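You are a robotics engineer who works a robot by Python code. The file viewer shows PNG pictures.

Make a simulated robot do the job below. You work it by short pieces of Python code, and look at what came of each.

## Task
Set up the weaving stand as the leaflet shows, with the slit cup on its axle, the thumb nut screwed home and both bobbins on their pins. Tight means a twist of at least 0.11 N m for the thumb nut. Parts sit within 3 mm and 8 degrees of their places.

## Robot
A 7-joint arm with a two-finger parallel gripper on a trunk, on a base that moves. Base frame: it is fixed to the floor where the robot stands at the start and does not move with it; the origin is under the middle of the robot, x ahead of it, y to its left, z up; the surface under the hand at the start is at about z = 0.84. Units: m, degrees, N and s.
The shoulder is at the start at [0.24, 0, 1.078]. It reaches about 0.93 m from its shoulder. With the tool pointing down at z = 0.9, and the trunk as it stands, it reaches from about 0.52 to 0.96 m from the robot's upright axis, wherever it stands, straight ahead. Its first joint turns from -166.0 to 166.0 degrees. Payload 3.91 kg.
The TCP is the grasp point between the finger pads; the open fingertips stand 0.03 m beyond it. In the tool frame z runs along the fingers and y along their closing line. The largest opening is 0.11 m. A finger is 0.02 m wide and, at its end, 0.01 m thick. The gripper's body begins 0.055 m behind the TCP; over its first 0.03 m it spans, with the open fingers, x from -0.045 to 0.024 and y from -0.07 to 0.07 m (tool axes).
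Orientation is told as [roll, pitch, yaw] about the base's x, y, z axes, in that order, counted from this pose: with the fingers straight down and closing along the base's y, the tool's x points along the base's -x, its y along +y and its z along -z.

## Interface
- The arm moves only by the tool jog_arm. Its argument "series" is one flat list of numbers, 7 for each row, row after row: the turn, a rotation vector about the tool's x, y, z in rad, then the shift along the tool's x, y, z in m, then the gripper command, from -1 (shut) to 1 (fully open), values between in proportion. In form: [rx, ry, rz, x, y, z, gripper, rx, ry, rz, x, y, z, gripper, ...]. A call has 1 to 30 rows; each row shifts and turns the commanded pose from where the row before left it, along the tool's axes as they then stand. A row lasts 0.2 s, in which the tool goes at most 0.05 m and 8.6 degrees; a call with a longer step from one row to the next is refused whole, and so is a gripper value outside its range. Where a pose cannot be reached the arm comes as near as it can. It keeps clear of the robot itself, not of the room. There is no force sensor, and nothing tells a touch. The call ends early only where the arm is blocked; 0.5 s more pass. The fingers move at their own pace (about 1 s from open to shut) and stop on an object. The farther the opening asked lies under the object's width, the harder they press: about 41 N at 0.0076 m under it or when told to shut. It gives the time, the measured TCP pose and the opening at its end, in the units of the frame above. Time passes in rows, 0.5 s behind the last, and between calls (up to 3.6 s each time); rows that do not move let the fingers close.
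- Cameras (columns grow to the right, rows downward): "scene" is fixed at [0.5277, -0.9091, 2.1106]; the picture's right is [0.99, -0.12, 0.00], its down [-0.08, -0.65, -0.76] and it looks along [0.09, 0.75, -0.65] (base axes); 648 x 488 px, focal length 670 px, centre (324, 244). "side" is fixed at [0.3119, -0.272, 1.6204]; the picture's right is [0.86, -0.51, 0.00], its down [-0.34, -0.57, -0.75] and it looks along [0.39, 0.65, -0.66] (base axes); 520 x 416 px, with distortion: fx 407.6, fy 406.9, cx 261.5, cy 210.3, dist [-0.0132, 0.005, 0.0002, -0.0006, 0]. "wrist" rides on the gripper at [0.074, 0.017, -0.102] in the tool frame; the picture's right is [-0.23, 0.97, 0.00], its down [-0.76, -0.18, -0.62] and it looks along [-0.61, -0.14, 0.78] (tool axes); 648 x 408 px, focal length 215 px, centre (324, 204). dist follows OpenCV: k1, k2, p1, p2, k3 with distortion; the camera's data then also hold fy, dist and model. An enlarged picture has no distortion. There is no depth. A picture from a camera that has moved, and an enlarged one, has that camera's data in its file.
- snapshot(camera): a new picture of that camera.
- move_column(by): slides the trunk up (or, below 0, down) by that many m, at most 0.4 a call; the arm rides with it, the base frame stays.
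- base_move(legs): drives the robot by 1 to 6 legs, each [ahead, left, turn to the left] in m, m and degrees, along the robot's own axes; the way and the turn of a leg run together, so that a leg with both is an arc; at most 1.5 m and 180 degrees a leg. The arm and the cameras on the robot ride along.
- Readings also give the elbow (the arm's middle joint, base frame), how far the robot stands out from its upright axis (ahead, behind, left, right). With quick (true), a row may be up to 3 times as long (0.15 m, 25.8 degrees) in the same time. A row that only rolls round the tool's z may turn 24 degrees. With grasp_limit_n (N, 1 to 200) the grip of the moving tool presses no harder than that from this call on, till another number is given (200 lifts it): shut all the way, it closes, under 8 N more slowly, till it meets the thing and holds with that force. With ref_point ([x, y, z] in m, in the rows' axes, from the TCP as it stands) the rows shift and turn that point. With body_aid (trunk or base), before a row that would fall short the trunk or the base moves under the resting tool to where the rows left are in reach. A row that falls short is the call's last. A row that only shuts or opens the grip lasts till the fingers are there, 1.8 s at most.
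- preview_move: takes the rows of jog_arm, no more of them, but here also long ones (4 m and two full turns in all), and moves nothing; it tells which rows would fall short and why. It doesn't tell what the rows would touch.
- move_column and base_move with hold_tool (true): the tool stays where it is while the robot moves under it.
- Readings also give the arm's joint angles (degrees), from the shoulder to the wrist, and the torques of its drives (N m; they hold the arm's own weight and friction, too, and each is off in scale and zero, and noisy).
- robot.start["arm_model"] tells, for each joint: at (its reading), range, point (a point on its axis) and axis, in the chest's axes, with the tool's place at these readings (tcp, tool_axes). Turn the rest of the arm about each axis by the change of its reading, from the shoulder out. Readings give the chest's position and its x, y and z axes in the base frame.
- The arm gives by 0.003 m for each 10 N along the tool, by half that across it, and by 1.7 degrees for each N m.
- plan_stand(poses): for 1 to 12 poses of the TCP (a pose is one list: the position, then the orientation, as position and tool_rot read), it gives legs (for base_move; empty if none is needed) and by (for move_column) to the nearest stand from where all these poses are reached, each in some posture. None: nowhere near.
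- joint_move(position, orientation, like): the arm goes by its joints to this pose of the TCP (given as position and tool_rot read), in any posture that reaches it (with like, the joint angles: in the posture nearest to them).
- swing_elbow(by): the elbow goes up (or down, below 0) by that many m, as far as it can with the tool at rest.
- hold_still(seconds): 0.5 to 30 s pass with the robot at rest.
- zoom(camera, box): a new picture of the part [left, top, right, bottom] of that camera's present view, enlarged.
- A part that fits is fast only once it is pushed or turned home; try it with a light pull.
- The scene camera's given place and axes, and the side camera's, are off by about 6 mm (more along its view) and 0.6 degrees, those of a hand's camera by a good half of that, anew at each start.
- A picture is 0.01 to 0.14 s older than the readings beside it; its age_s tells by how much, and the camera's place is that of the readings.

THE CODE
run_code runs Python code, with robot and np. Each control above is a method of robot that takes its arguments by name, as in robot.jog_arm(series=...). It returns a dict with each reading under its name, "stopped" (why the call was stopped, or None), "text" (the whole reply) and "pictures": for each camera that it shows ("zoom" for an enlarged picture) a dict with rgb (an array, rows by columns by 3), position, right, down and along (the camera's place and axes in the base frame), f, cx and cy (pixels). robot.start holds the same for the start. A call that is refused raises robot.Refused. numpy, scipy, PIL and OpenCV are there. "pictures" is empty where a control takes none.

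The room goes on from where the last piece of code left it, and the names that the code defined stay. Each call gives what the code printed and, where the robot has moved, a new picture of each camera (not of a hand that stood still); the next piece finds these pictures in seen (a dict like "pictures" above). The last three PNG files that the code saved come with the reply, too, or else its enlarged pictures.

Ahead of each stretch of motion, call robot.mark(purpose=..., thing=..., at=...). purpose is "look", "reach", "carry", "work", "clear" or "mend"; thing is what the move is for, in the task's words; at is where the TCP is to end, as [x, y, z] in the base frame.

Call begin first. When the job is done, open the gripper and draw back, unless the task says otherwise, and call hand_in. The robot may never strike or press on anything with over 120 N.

Request:
begin()

```text
The code runs in /workdir/runs/start0.
clock: 0.0
position: [0.6501, -0.0701, 1.1057]
tool_rot: [-0.1, 0.0, -0.1]
finger_gap: 0.1099
joint angles: [67.0, 105.0, -64.5, 108.6, -66.6, 108.1, -131.1]
joint torques: [0.37, 12.03, 6.92, -2.0, 0.01, 0.06, -0.02]
elbow: [0.4032, -0.3032, 1.1867]
trunk travel left (down, up): [-0.593, 0.09]
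robot x, y, heading: [0.0004, -0.001, 0.2]
stands out: [0.702, 0.34, 0.34, 0.372]
chest position: [0.1391, 0.0003, 1.0773]
chest axes: [[1.0, 0.0, 0.0], [0.0, 1.0, 0.0], [0.0, 0.0, 1.0]]
at 0 s; pictures: scene, wrist, side
```

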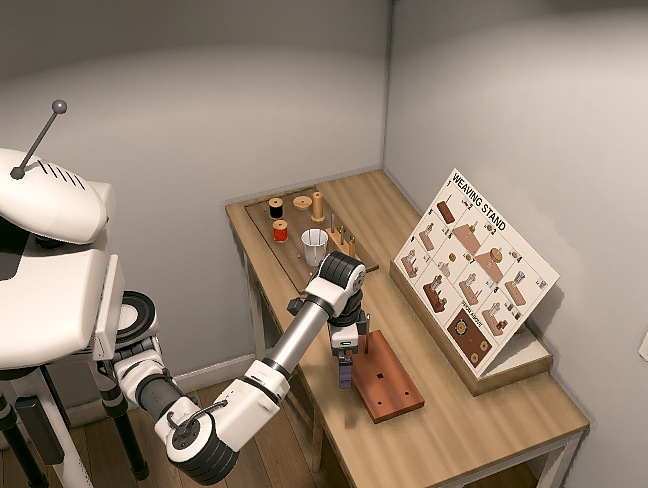

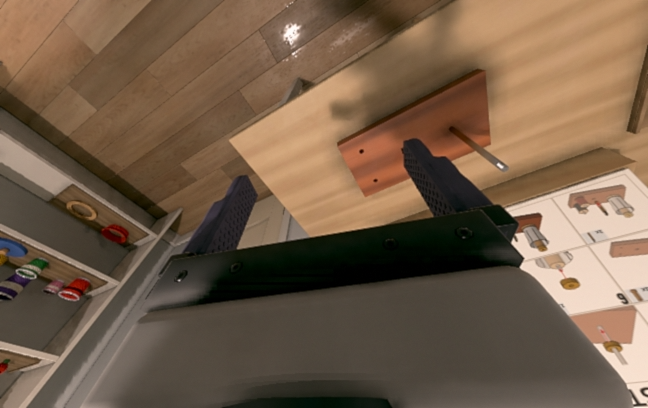

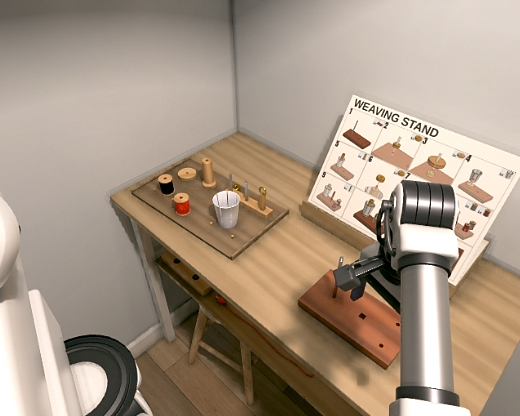

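```python
from PIL import Image
import json
def save(p,name,scale=1):
    im=Image.fromarray(p['rgb'])
    if scale!=1: im=im.resize((int(im.width*scale),int(im.height*scale)),Image.LANCZOS)
    im.save(name)
print({k:v for k,v in robot.start.items() if k!='pictures'})
for c,p in robot.start['pictures'].items():
    print(c,{k:v for k,v in p.items() if k!='rgb'})
z1=robot.zoom(camera='scene',box=[385,160,570,385])
print(z1['text'])
p=z1['pictures']['zoom']; print(p['rgb'].shape); save(p,'a.png')
z2=robot.zoom(camera='side',box=[300,85,520,290])
save(z2['pictures']['zoom'],'b.png')
z3=robot.zoom(camera='side',box=[125,140,295,265])
save(z3['pictures']['zoom'],'c.png')
```

```text
{'stopped': None, 'text': 'clock: 0.0\nposition: [0.6501, -0.0701, 1.1057]\ntool_rot: [-0.1, 0.0, -0.1]\nfinger_gap: 0.1099\njoint angles: [67.0, 105.0, -64.5, 108.6, -66.6, 108.1, -131.1]\njoint torques: [0.37, 12.03, 6.92, -2.0, 0.01, 0.06, -0.02]\nelbow: [0.4032, -0.3032, 1.1867]\ntrunk travel left (down, up): [-0.593, 0.09]\nrobot x, y, heading: [0.0004, -0.001, 0.2]\nstands out: [0.702, 0.34, 0.34, 0.372]\nchest position: [0.1391, 0.0003, 1.0773]\nchest axes: [[1.0, 0.0, 0.0], [0.0, 1.0, 0.0], [0.0, 0.0, 1.0]]', 'clock': 0.0, 'position': [0.6501, -0.0701, 1.1057], 'tool_rot': [-0.1, 0.0, -0.1], 'finger_gap': 0.1099, 'joint angles': [67.0, 105.0, -64.5, 108.6, -66.6, 108.1, -131.1], 'joint torques': [0.37, 12.03, 6.92, -2.0, 0.01, 0.06, -0.02], 'elbow': [0.4032, -0.3032, 1.1867], 'trunk travel left (down, up)': [-0.593, 0.09], 'robot x, y, heading': [0.0004, -0.001, 0.2], 'stands out': [0.702, 0.34, 0.34, 0.372], 'chest position': [0.1391, 0.0003, 1.0773], 'chest axes': [[1.0, 0.0, 0.0], [0.0, 1.0, 0.0], [0.0, 0.0, 1.0]], 'arm_model': {'at': [66.96, 105.02, -64.51, 108.62, -66.55, 108.1, -131.14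], 'range': [[-164.0, 164.0], [-66.0, 124.0], [-147.0, 147.0], [2.0, 147.0], [-164.0, 164.0], [-115.0, 115.0], [-172.0, 172.0]], 'point': [[0.1, 0.0, 0.1], [0.1, 0.0, 0.0], [0.1408, -0.096, 0.028], [0.2639, -0.3039, 0.108], [0.3574, -0.246, 0.1571], [0.5104, -0.0707, 0.2333], [0.5104, -0.0707, 0.1633]], 'axis': [[0.0, 0.0, -1.0], [-0.9202, -0.3914, 0.0], [0.3781, -0.8888, 0.2592], [-0.4875, 0.0469, 0.8719], [0.6251, 0.7159, 0.3111], [-0.7532, 0.6578, -0.0001], [0.0004, 0.0003, -1.0]], 'slides': [False, False, False, False, False, False, False], 'tcp': [0.5105, -0.0707, 0.0283], 'tool_axes': [[-1.0, -0.0001, -0.0004], [-0.0001, 1.0, 0.0003], [0.0004, 0.0003, -1.0]]}}
scene {'position': array([ 0.5277, -0.9091,  2.1106]), 'right': array([ 0.9931, -0.1173,  0.    ]), 'down': array([-0.0763, -0.6463, -0.7592]), 'along': array([ 0.089 ,  0.754 , -0.6508]), 'f': 670.4, 'cx': 324.0, 'cy': 244.0, 'age_s': 0.082}
wrist {'position': array([ 0.5762, -0.0533,  1.2078]), 'right': array([0.227 , 0.9739, 0.001 ]), 'down': array([ 0.761, -0.178,  0.624]), 'along': array([ 0.6079, -0.1408, -0.7814]), 'f': 215.3, 'cx': 324.0, 'cy': 204.0, 'age_s': 0.055}
side {'position': array([ 0.3119, -0.272 ,  1.6204]), 'right': array([ 0.8582, -0.5133,  0.    ]), 'down': array([-0.3382, -0.5654, -0.7523]), 'along': array([ 0.3862,  0.6456, -0.6588]), 'f': 407.6, 'cx': 261.5, 'cy': 210.3, 'fy': 406.9, 'dist': array([-0.0132,  0.005 ,  0.0002, -0.0006,  0.    ]), 'model': 'radial', 'age_s': 0.059}
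2.17 times; it has an f, cx and cy of its own
(488, 648, 3)
at 0 s; pictures: a.png, b.png, c.png
```

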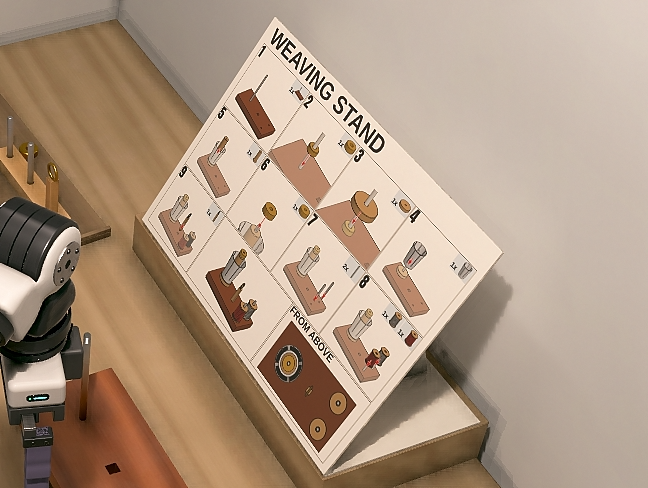

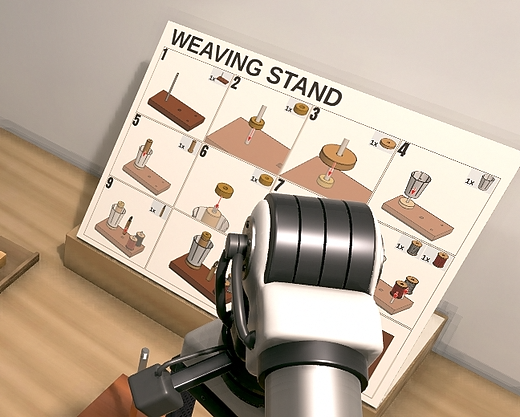

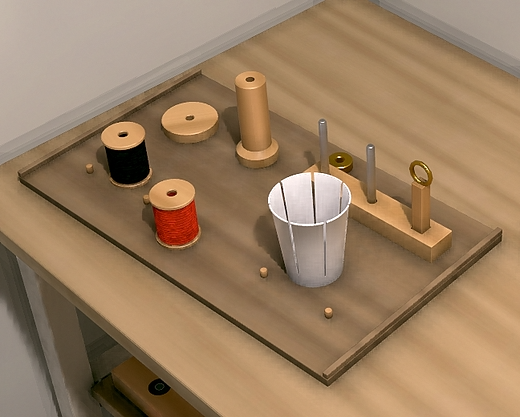

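```python
import cv2
def ray(p,u,v):
    x=(u-p['cx'])/p['f']; y=(v-p['cy'])/p.get('fy',p['f'])
    if 'dist' in p and p['dist'] is not None:
        K=np.array([[p['f'],0,p['cx']],[0,p.get('fy',p['f']),p['cy']],[0,0,1]])
        q=cv2.undistortPoints(np.array([[[u,v]]],float),K,np.array(p['dist'],float))[0,0]; x,y=q
    d=np.array(p['along'])+x*np.array(p['right'])+y*np.array(p['down'])
    return np.array(p['position']),d/np.linalg.norm(d)
def proj(p,X):
    d=np.array(X,float)-p['position']
    x=d@p['right']/(d@p['along']); y=d@p['down']/(d@p['along'])
    if 'dist' in p and p['dist'] is not None:
        k1,k2,p1,p2,k3=p['dist']; r2=x*x+y*y; s=1+k1*r2+k2*r2*r2+k3*r2**3
        x,y=x*s+2*p1*x*y+p2*(r2+2*x*x), y*s+p1*(r2+2*y*y)+2*p2*x*y
    return np.array([p['cx']+p['f']*x,p['cy']+p.get('fy',p['f'])*y])
def onz(p,u,v,z):
    o,d=ray(p,u,v); return o+d*(z-o[2])/d[2]
def tri(obs):
    A=np.zeros((3,3));b=np.zeros(3);R=[]
    for p,u,v in obs:
        o,d=ray(p,u,v); M=np.eye(3)-np.outer(d,d);A+=M;b+=M@o;R.append((o,M))
    X=np.linalg.solve(A,b)
    return X,[float(np.linalg.norm(M@(X-o))) for o,M in R]
def zoom(cam,box):
    return robot.zoom(camera=cam,box=[float(b) for b in box])['pictures']['zoom']
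# mosaic at 6x of scene
def mosaic(cam,box,s=6):
    base=robot.start['pictures'][cam]
    H,W=base['rgb'].shape[:2]
    tw,th=W//s,H//s
    out=np.zeros((int((box[3]-box[1])*s),int((box[2]-box[0])*s),3),np.uint8)
    for y in range(box[1],box[3],th-4):
        for x in range(box[0],box[2],tw-4):
            x0=min(x,W-tw);y0=min(y,H-th)
            z=zoom(cam,[x0,y0,x0+tw,y0+th])
            k=z['f']/base['f']
            # map by rays (ideal pinhole of base)
            Rz=np.array([z['right'],z['down'],z['along']]);Rb=np.array([base['right'],base['down'],base['along']])
            Kz=np.array([[z['f'],0,z['cx']],[0,z.get('fy',z['f']),z['cy']],[0,0,1]])
            Ko=np.array([[base['f']*s,0,(base['cx']-box[0])*s],[0,base['f']*s,(base['cy']-box[1])*s],[0,0,1]])
            Hm=Ko@Rb@Rz.T@np.linalg.inv(Kz)
            w=cv2.warpPerspective(z['rgb'],Hm,(out.shape[1],out.shape[0]),flags=cv2.INTER_CUBIC)
            m=cv2.warpPerspective(np.ones(z['rgb'].shape[:2],np.uint8)*255,Hm,(out.shape[1],out.shape[0]))
            m=cv2.erode(m,np.ones((5,5),np.uint8))>250
            out[m]=w[m]
    return dict(rgb=out,position=base['position'],right=base['right'],down=base['down'],along=base['along'],f=base['f']*s,cx=(base['cx']-box[0])*s,cy=(base['cy']-box[1])*s)
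M=mosaic('scene',[385,160,570,385])
save(M,'a.png')
src=np.float32([[456,168],[560,276],[478,378],[393,262]])
src=(src-[385,160])*6
dst=np.float32([[0,0],[1500,0],[1500,1150],[0,1150]])+20
Hh=cv2.getPerspectiveTransform(np.float32(src),dst)
L=cv2.warpPerspective(M['rgb'],Hh,(1540,1190),flags=cv2.INTER_CUBIC)
Image.fromarray(L).save('b.png')
```

```text
at 0 s; pictures: a.png, b.png
```

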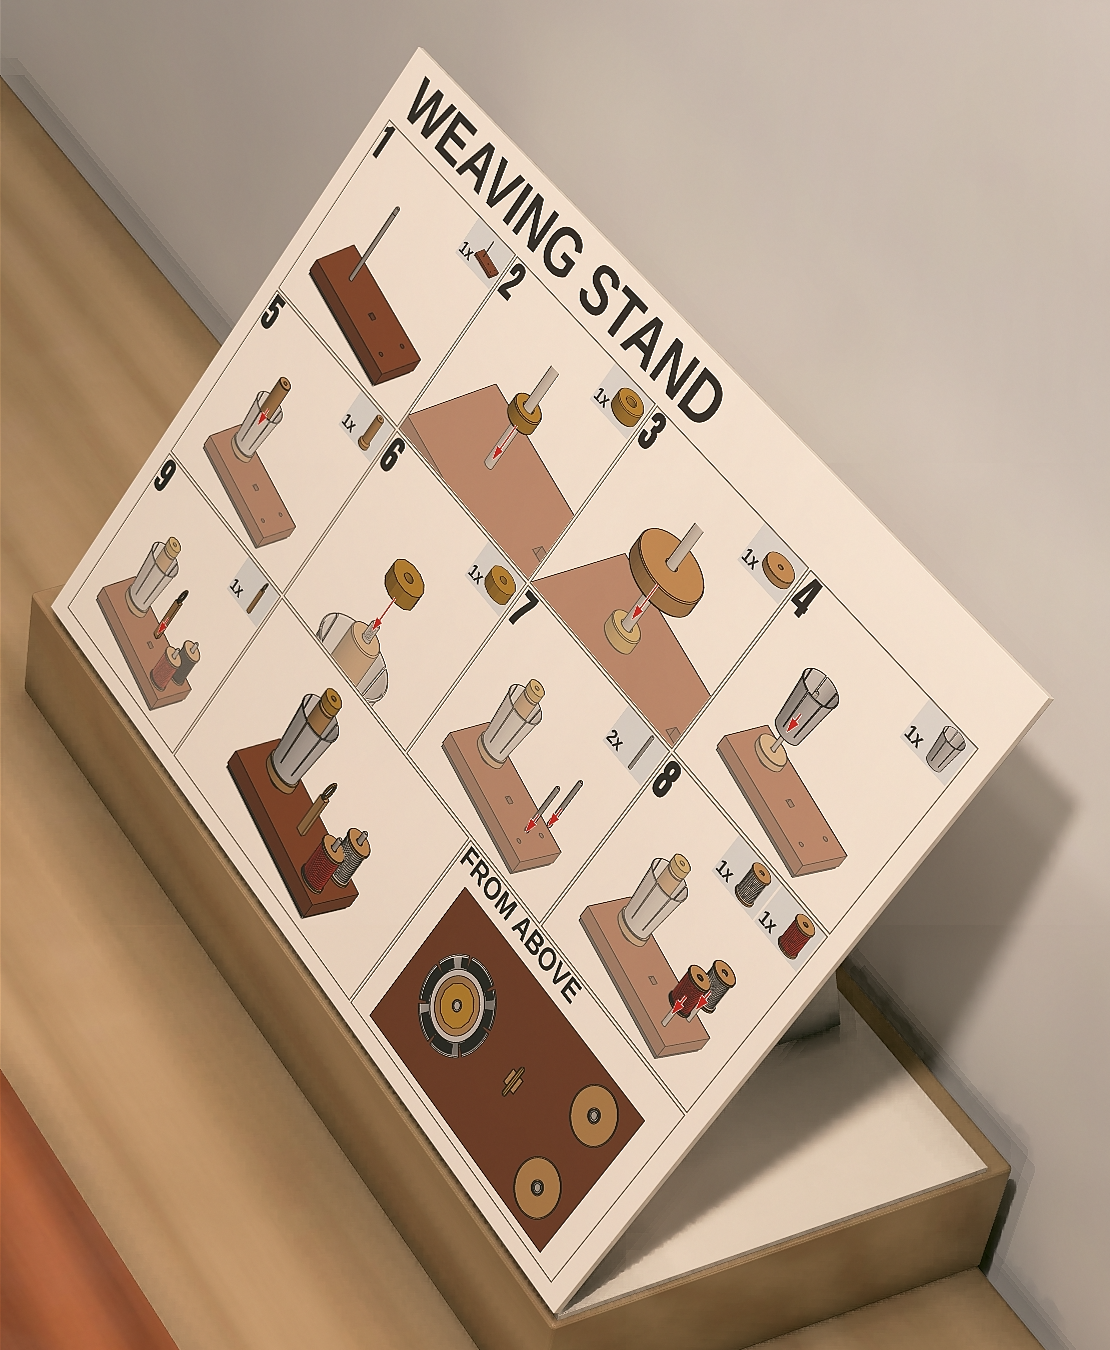

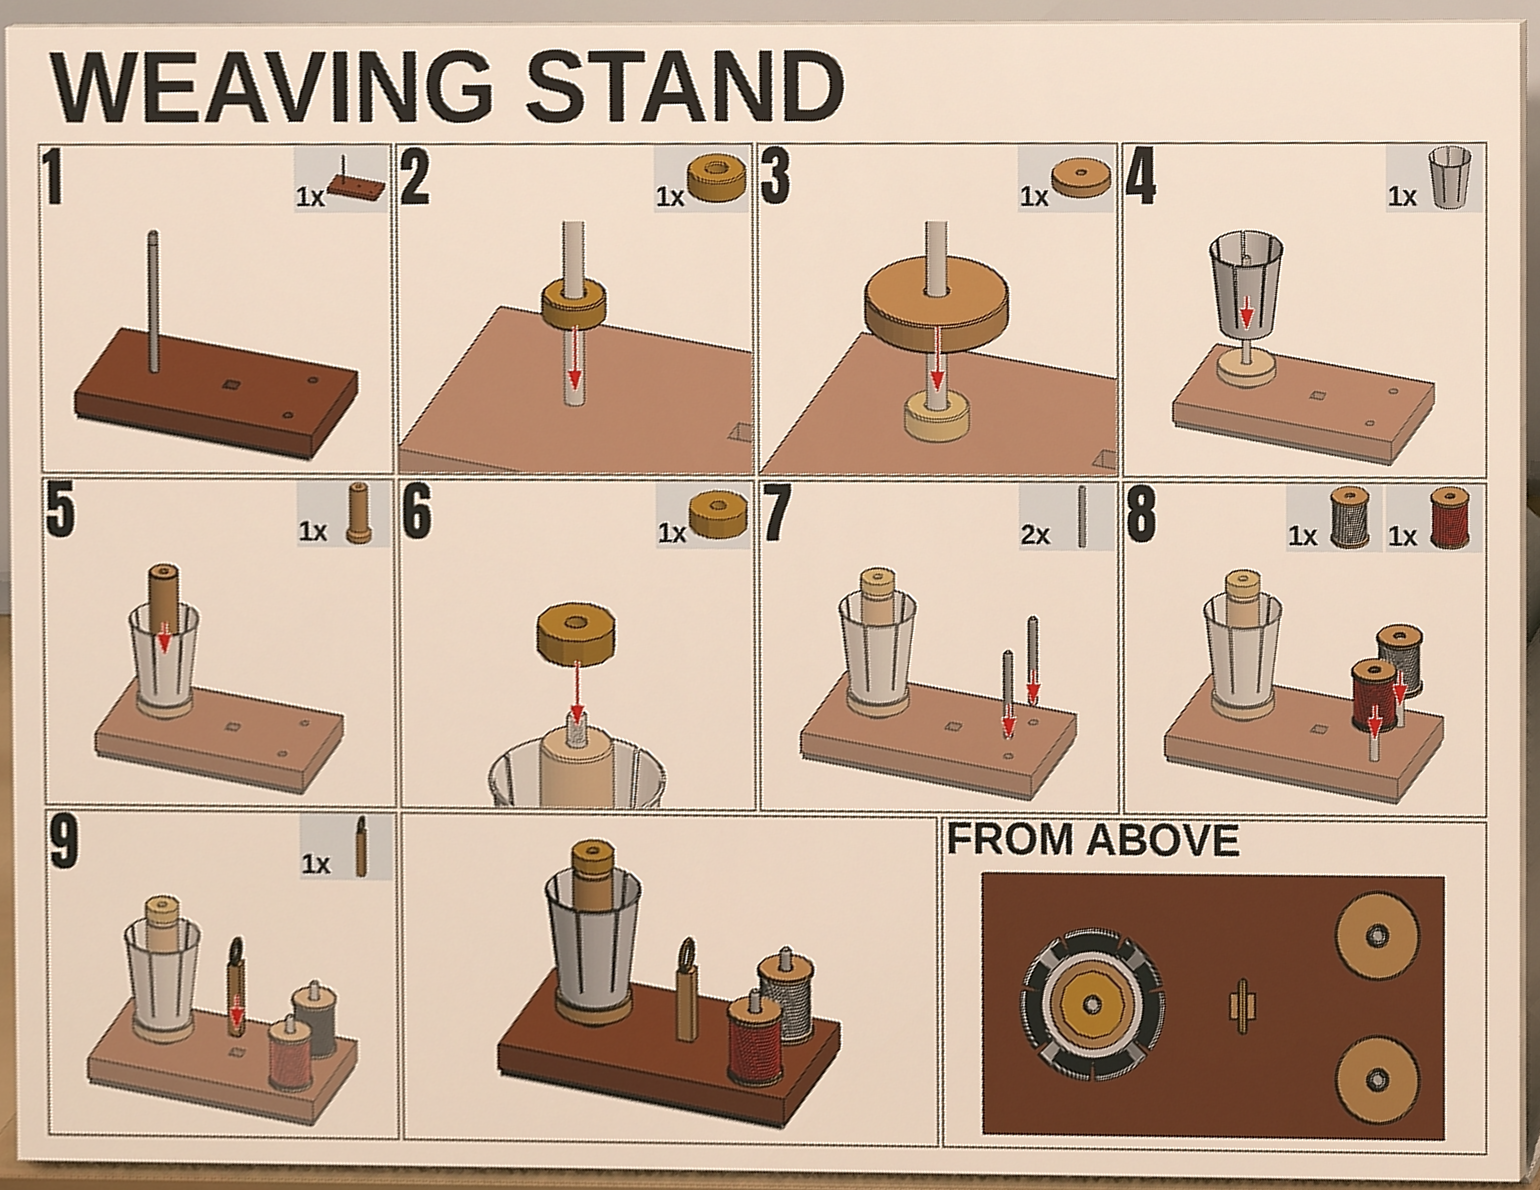

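```python
MS=mosaic('scene',[230,175,390,305]); save(MS,'a.png',1.5)
MD=mosaic('side',[125,140,295,265]); save(MD,'b.png',1.5)
MB=mosaic('scene',[320,295,440,435]); save(MB,'c.png',1.5)
```

```text
at 0 s; pictures: a.png, b.png, c.png
```

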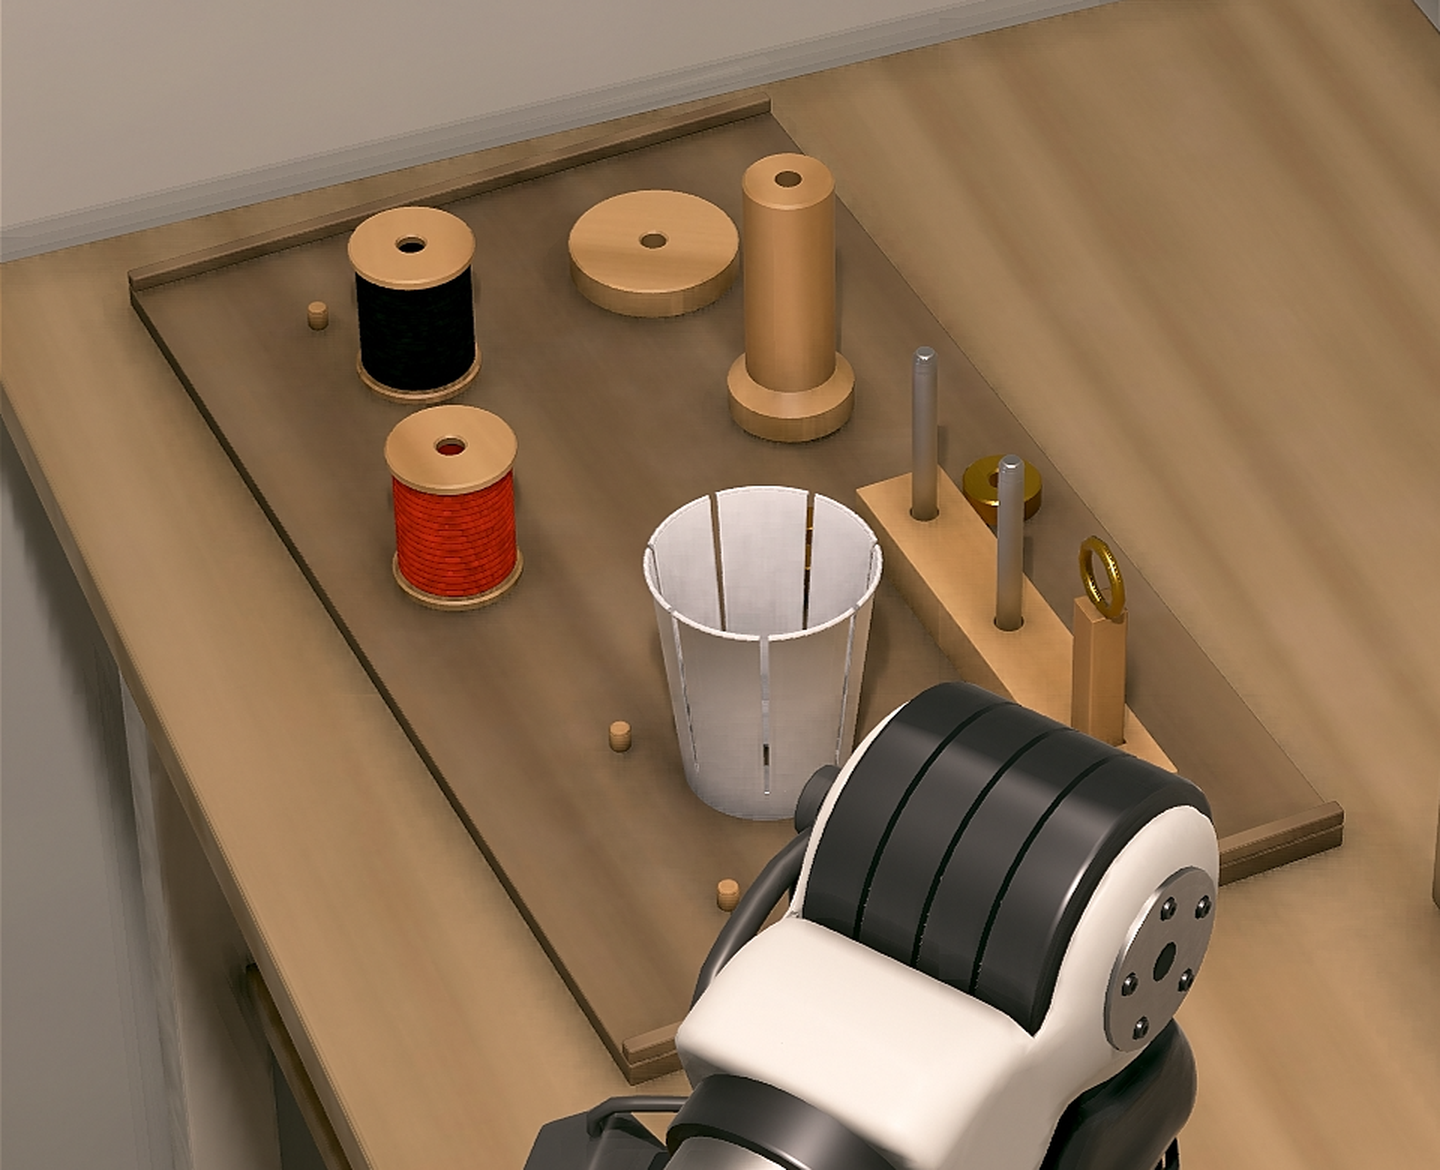

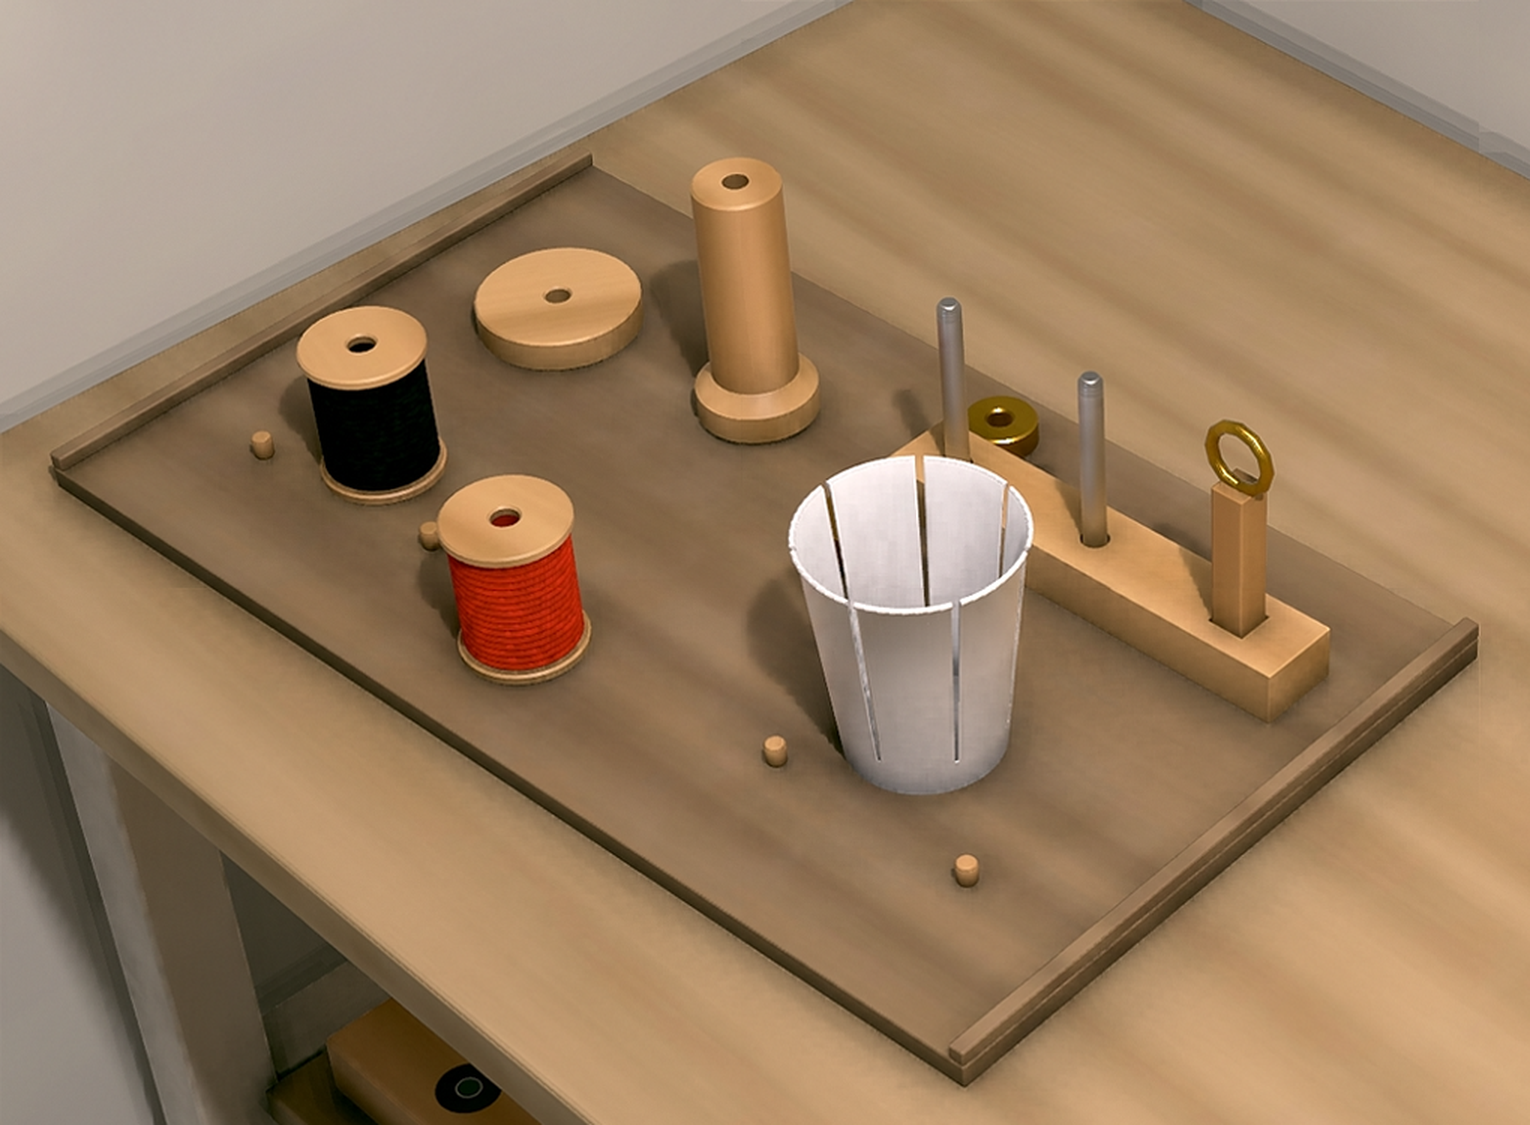

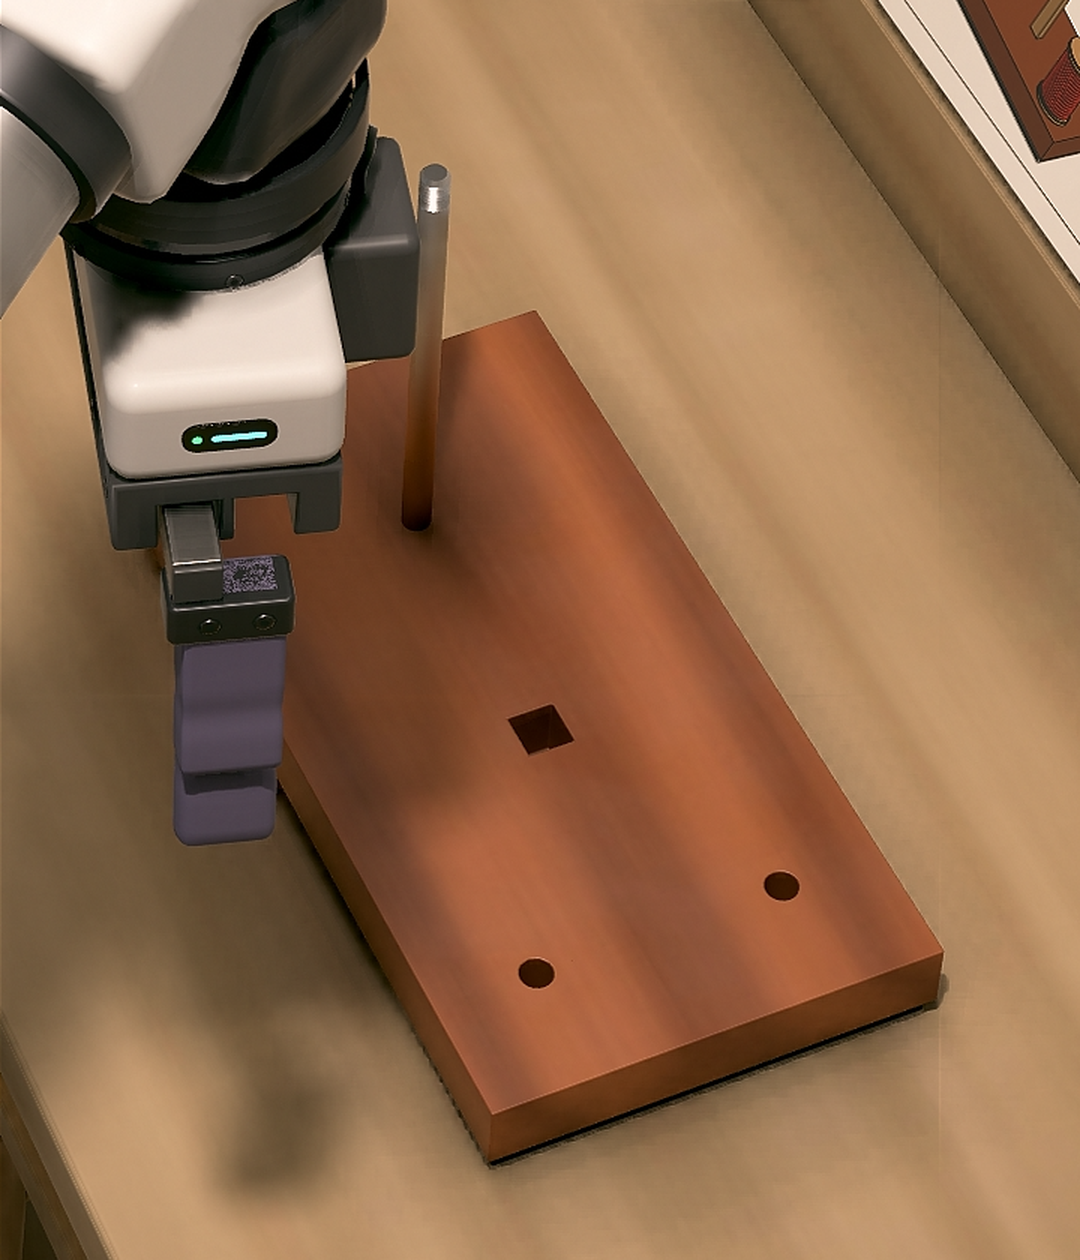

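```python
MB2=mosaic('side',[290,245,420,375]); save(MB2,'a.png',1.5)
zw=zoom('wrist',[320,50,540,210]); print({k:v for k,v in zw.items() if k!='rgb'},zw['rgb'].shape); save(zw,'b.png',2)
save(robot.start['pictures']['wrist'],'c.png',2)
```

```text
{'position': array([ 0.5762, -0.0533,  1.2078]), 'right': array([0.227 , 0.9739, 0.001 ]), 'down': array([ 0.761, -0.178,  0.624]), 'along': array([ 0.6079, -0.1408, -0.7814]), 'f': 549.0, 'cx': 53.7, 'cy': 392.7, 'age_s': 0.055} (408, 648, 3)
at 0 s; pictures: a.png, b.png, c.png
```

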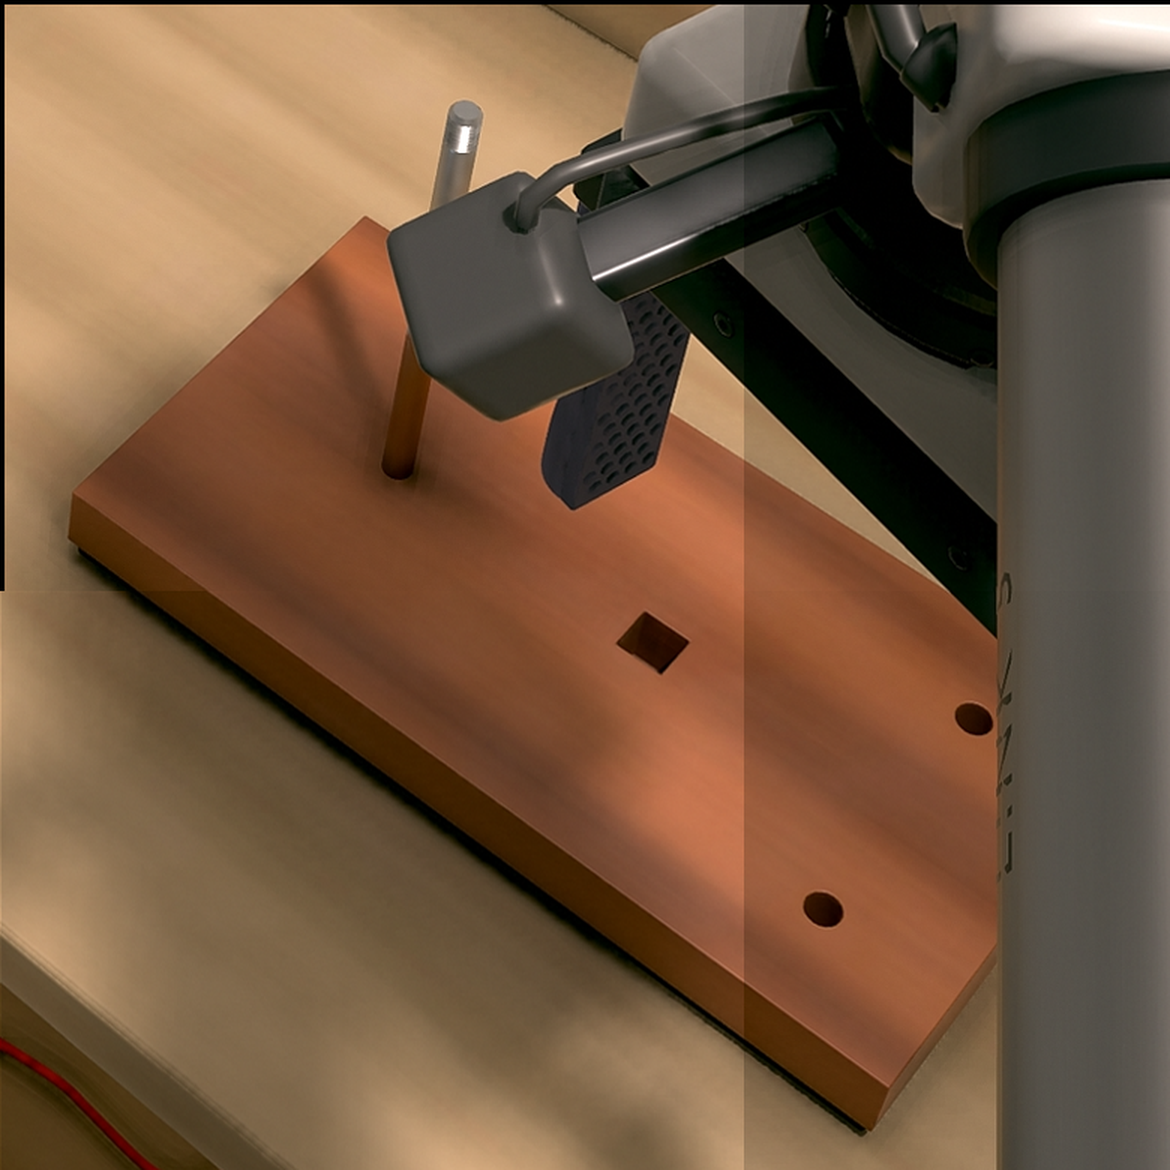

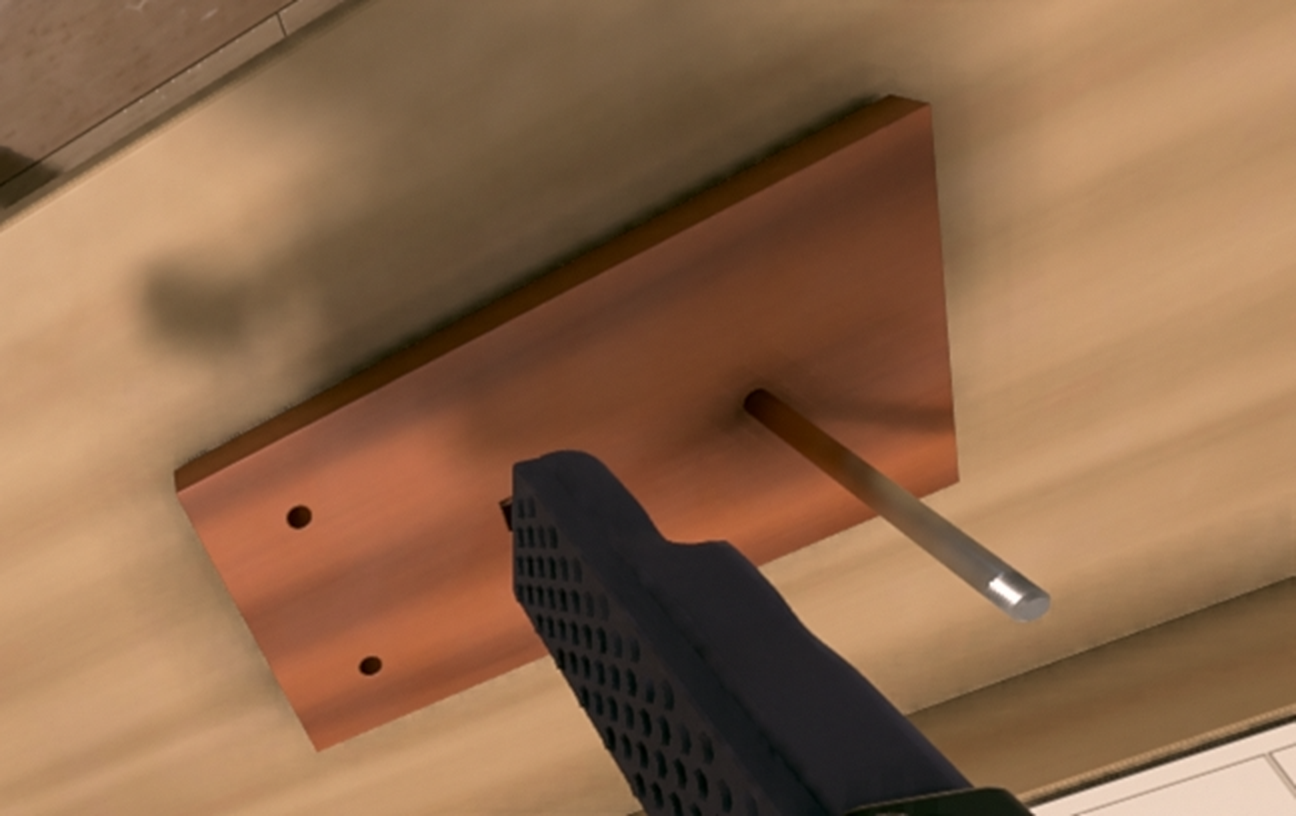

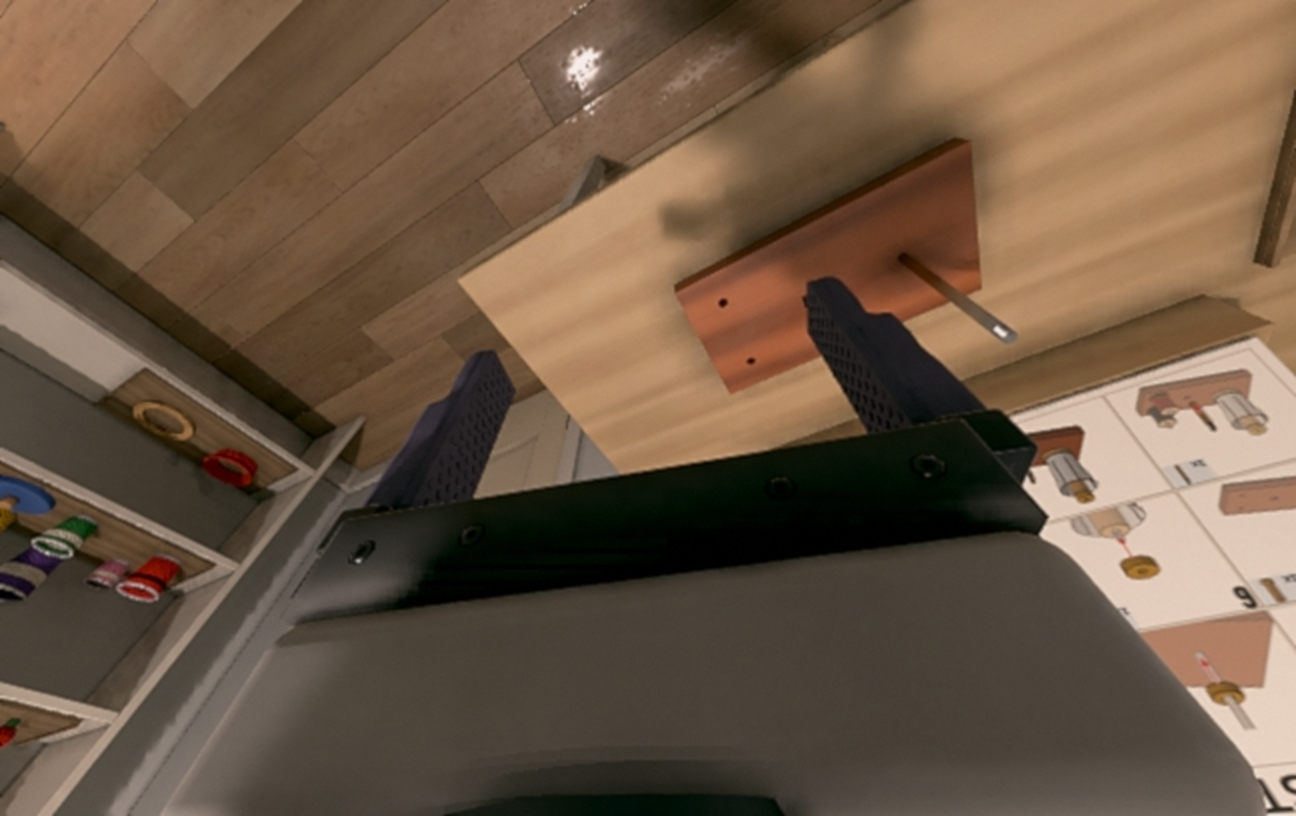

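```python
from scipy.spatial.transform import Rotation as Rot
from scipy.optimize import least_squares
R0=np.array([[-1,0,0],[0,1,0],[0,0,-1.]])
def Rtool(rpy): return Rot.from_euler('xyz',rpy,degrees=True).as_matrix()@R0
def meta(p,cam,rd=None):
    m={k:v for k,v in p.items() if k!='rgb'}; m['cam']=cam
    if rd is not None: m['P']=np.array(rd['position']); m['R']=Rtool(rd['tool_rot'])
    return m
OBS=[]
def add(m,s,d,sig=1.0):
    for k,(u,v) in d.items(): OBS.append((m,k,u/s,v/s,sig))
mMS=meta(MS,'scene');mMD=meta(MD,'side');mMB=meta(MB,'scene');mMB2=meta(MB2,'side');mzw=meta(zw,'wrist',robot.start)
add(mMS,1.5,dict(black=(411,244),red=(451,446),disc=(653,240),sleeve=(788,179),pin1=(925,353),pin2=(1011,461),pega=(317,308),pegb=(620,728),pegc=(728,887),trayc=(632,1083),cup=(764,563),brass=(1002,480),p2base=(1009,621)))
add(mMD,1.5,dict(black=(361,344),red=(505,517),disc=(557,295),sleeve=(735,181),pin1=(949,303),pin2=(1090,377),pega=(261,437),pegb=(775,743),pegc=(966,862),trayc=(965,1085),cup=(911,533),brass=(1000,417),p2base=(1095,538)))
add(mMB,1.5,dict(axtop=(434,172),axbase=(416,521),sq1=(508,718),sq2=(554,704),sq3=(574,740),sq4=(529,755),hn=(536,973),hf=(781,885),cFL=(535,310),cFR=(943,952),cNR=(494,1114)))
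add(mMB2,1.5,dict(axtop=(465,111),axbase=(398,467),sq1=(616,643),sq2=(647,611),sq3=(690,642),sq4=(662,674),hn=(823,909),hf=(973,719),cFL=(365,216),cNL=(73,494),cNR=(889,1088)))
add(mzw,2,dict(axtop=(1032,605),axbase=(757,402),hn=(299,517),hf=(370,665),cNL=(931,104),cFL=(958,481),cNR=(177,492),cFR=(318,751)),0.7)
names=sorted(set(o[1] for o in OBS))
for n in names:
    X,e=tri([(o[0],o[2],o[3]) for o in OBS if o[1]==n]); print(n,X.round(4),np.round(e,4))
```

```text
axbase [0.7515 0.1326 0.8493] [0.0039 0.0037 0.007 ]
axtop [0.7542 0.1377 0.9791] [0.0036 0.0023 0.0059]
black [0.5731 0.7377 0.8737] [0.0006 0.0006]
brass [0.7626 0.6363 0.8343] [0.0006 0.0006]
cFL [0.8    0.2088 0.8423] [0.004  0.0028 0.0068]
cFR [ 0.8573 -0.0277  0.8563] [0.0052 0.0052]
cNL [0.6676 0.159  0.8631] [0.0049 0.0049]
cNR [ 0.7351 -0.0601  0.8596] [0.0055 0.0049 0.0067]
cup [0.6702 0.5151 0.9078] [0.0002 0.0002]
disc [0.6592 0.784  0.8332] [0.0006 0.0006]
hf [ 8.207e-01 -7.000e-04  8.562e-01] [0.0049 0.0049 0.0073]
hn [ 0.7533 -0.0206  0.8589] [0.0051 0.0051 0.0069]
p2base [0.753  0.5513 0.8449] [0.0001 0.0001]
pega [0.5401 0.7678 0.8264] [0.0007 0.0007]
pegb [0.6249 0.5305 0.8303] [0. 0.]
pegc [0.6515 0.4515 0.8312] [0.0001 0.0001]
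pin1 [0.7324 0.6085 0.9122] [0.0004 0.0004]
pin2 [0.7522 0.5498 0.9127] [0.0002 0.0002]
red [0.5793 0.6261 0.8741] [0.0003 0.0003]
sleeve [0.6978 0.6963 0.9207] [0.0006 0.0006]
sq1 [0.7675 0.0695 0.8461] [0.0007 0.0007]
sq2 [0.7804 0.0727 0.846 ] [0.0007 0.0007]
sq3 [0.7834 0.0603 0.8461] [0.0007 0.0007]
sq4 [0.7708 0.0565 0.8468] [0.0006 0.0006]
trayc [0.615  0.3846 0.8158] [0.0005 0.0005]
at 0 s; pictures: none, as the robot has not moved
```

```python
zf1=zoom('wrist',[200,130,308,198+0]); 
zf1=zoom('wrist',[190,150,298,218]); zf2=zoom('wrist',[370,120,478,188])
a=np.vstack([zf1['rgb'],zf2['rgb']]); 
g=(255*(a/255.)**0.6).astype(np.uint8)
Image.fromarray(g).resize((1296,1632),Image.LANCZOS).save('a.png')
S0=robot.start['pictures']['scene']; D0=robot.start['pictures']['side']
for nm,p,pts in [('scene',S0,[(225,204),(383,169),(590,423),(350,487),(391,264),(474,397),(549,369)]),('side',D0,[(109,195),(238,130),(385,415)])]:
    for u,v in pts: print(nm,u,v,onz(p,u,v,0.825).round(3))
for u,v in [(456,168),(560,276),(478,378),(393,262)]: pass
print(tri([(S0,456,168),(D0,353,95)]),tri([(S0,393,262),(D0,307,197)]))
```

```text
scene 225 204 [0.415 0.81  0.825]
scene 383 169 [0.948 0.945 0.825]
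scene 590 423 [ 1.225 -0.103  0.825]
scene 350 487 [ 0.666 -0.194  0.825]
scene 391 264 [0.883 0.471 0.825]
scene 474 397 [ 0.986 -0.004  0.825]
scene 549 369 [1.19  0.055 0.825]
side 109 195 [0.41  0.812 0.825]
side 238 130 [0.941 0.955 0.825]
side 385 415 [ 0.677 -0.116  0.825]
(array([1.0265808 , 0.45904703, 1.14949617]), [0.00025992241102886784, 0.00025992241102876104]) (array([0.87367231, 0.41632362, 0.89164512]), [0.006547946235037481, 0.00654794623503717])
at 0 s; pictures: a.png
```

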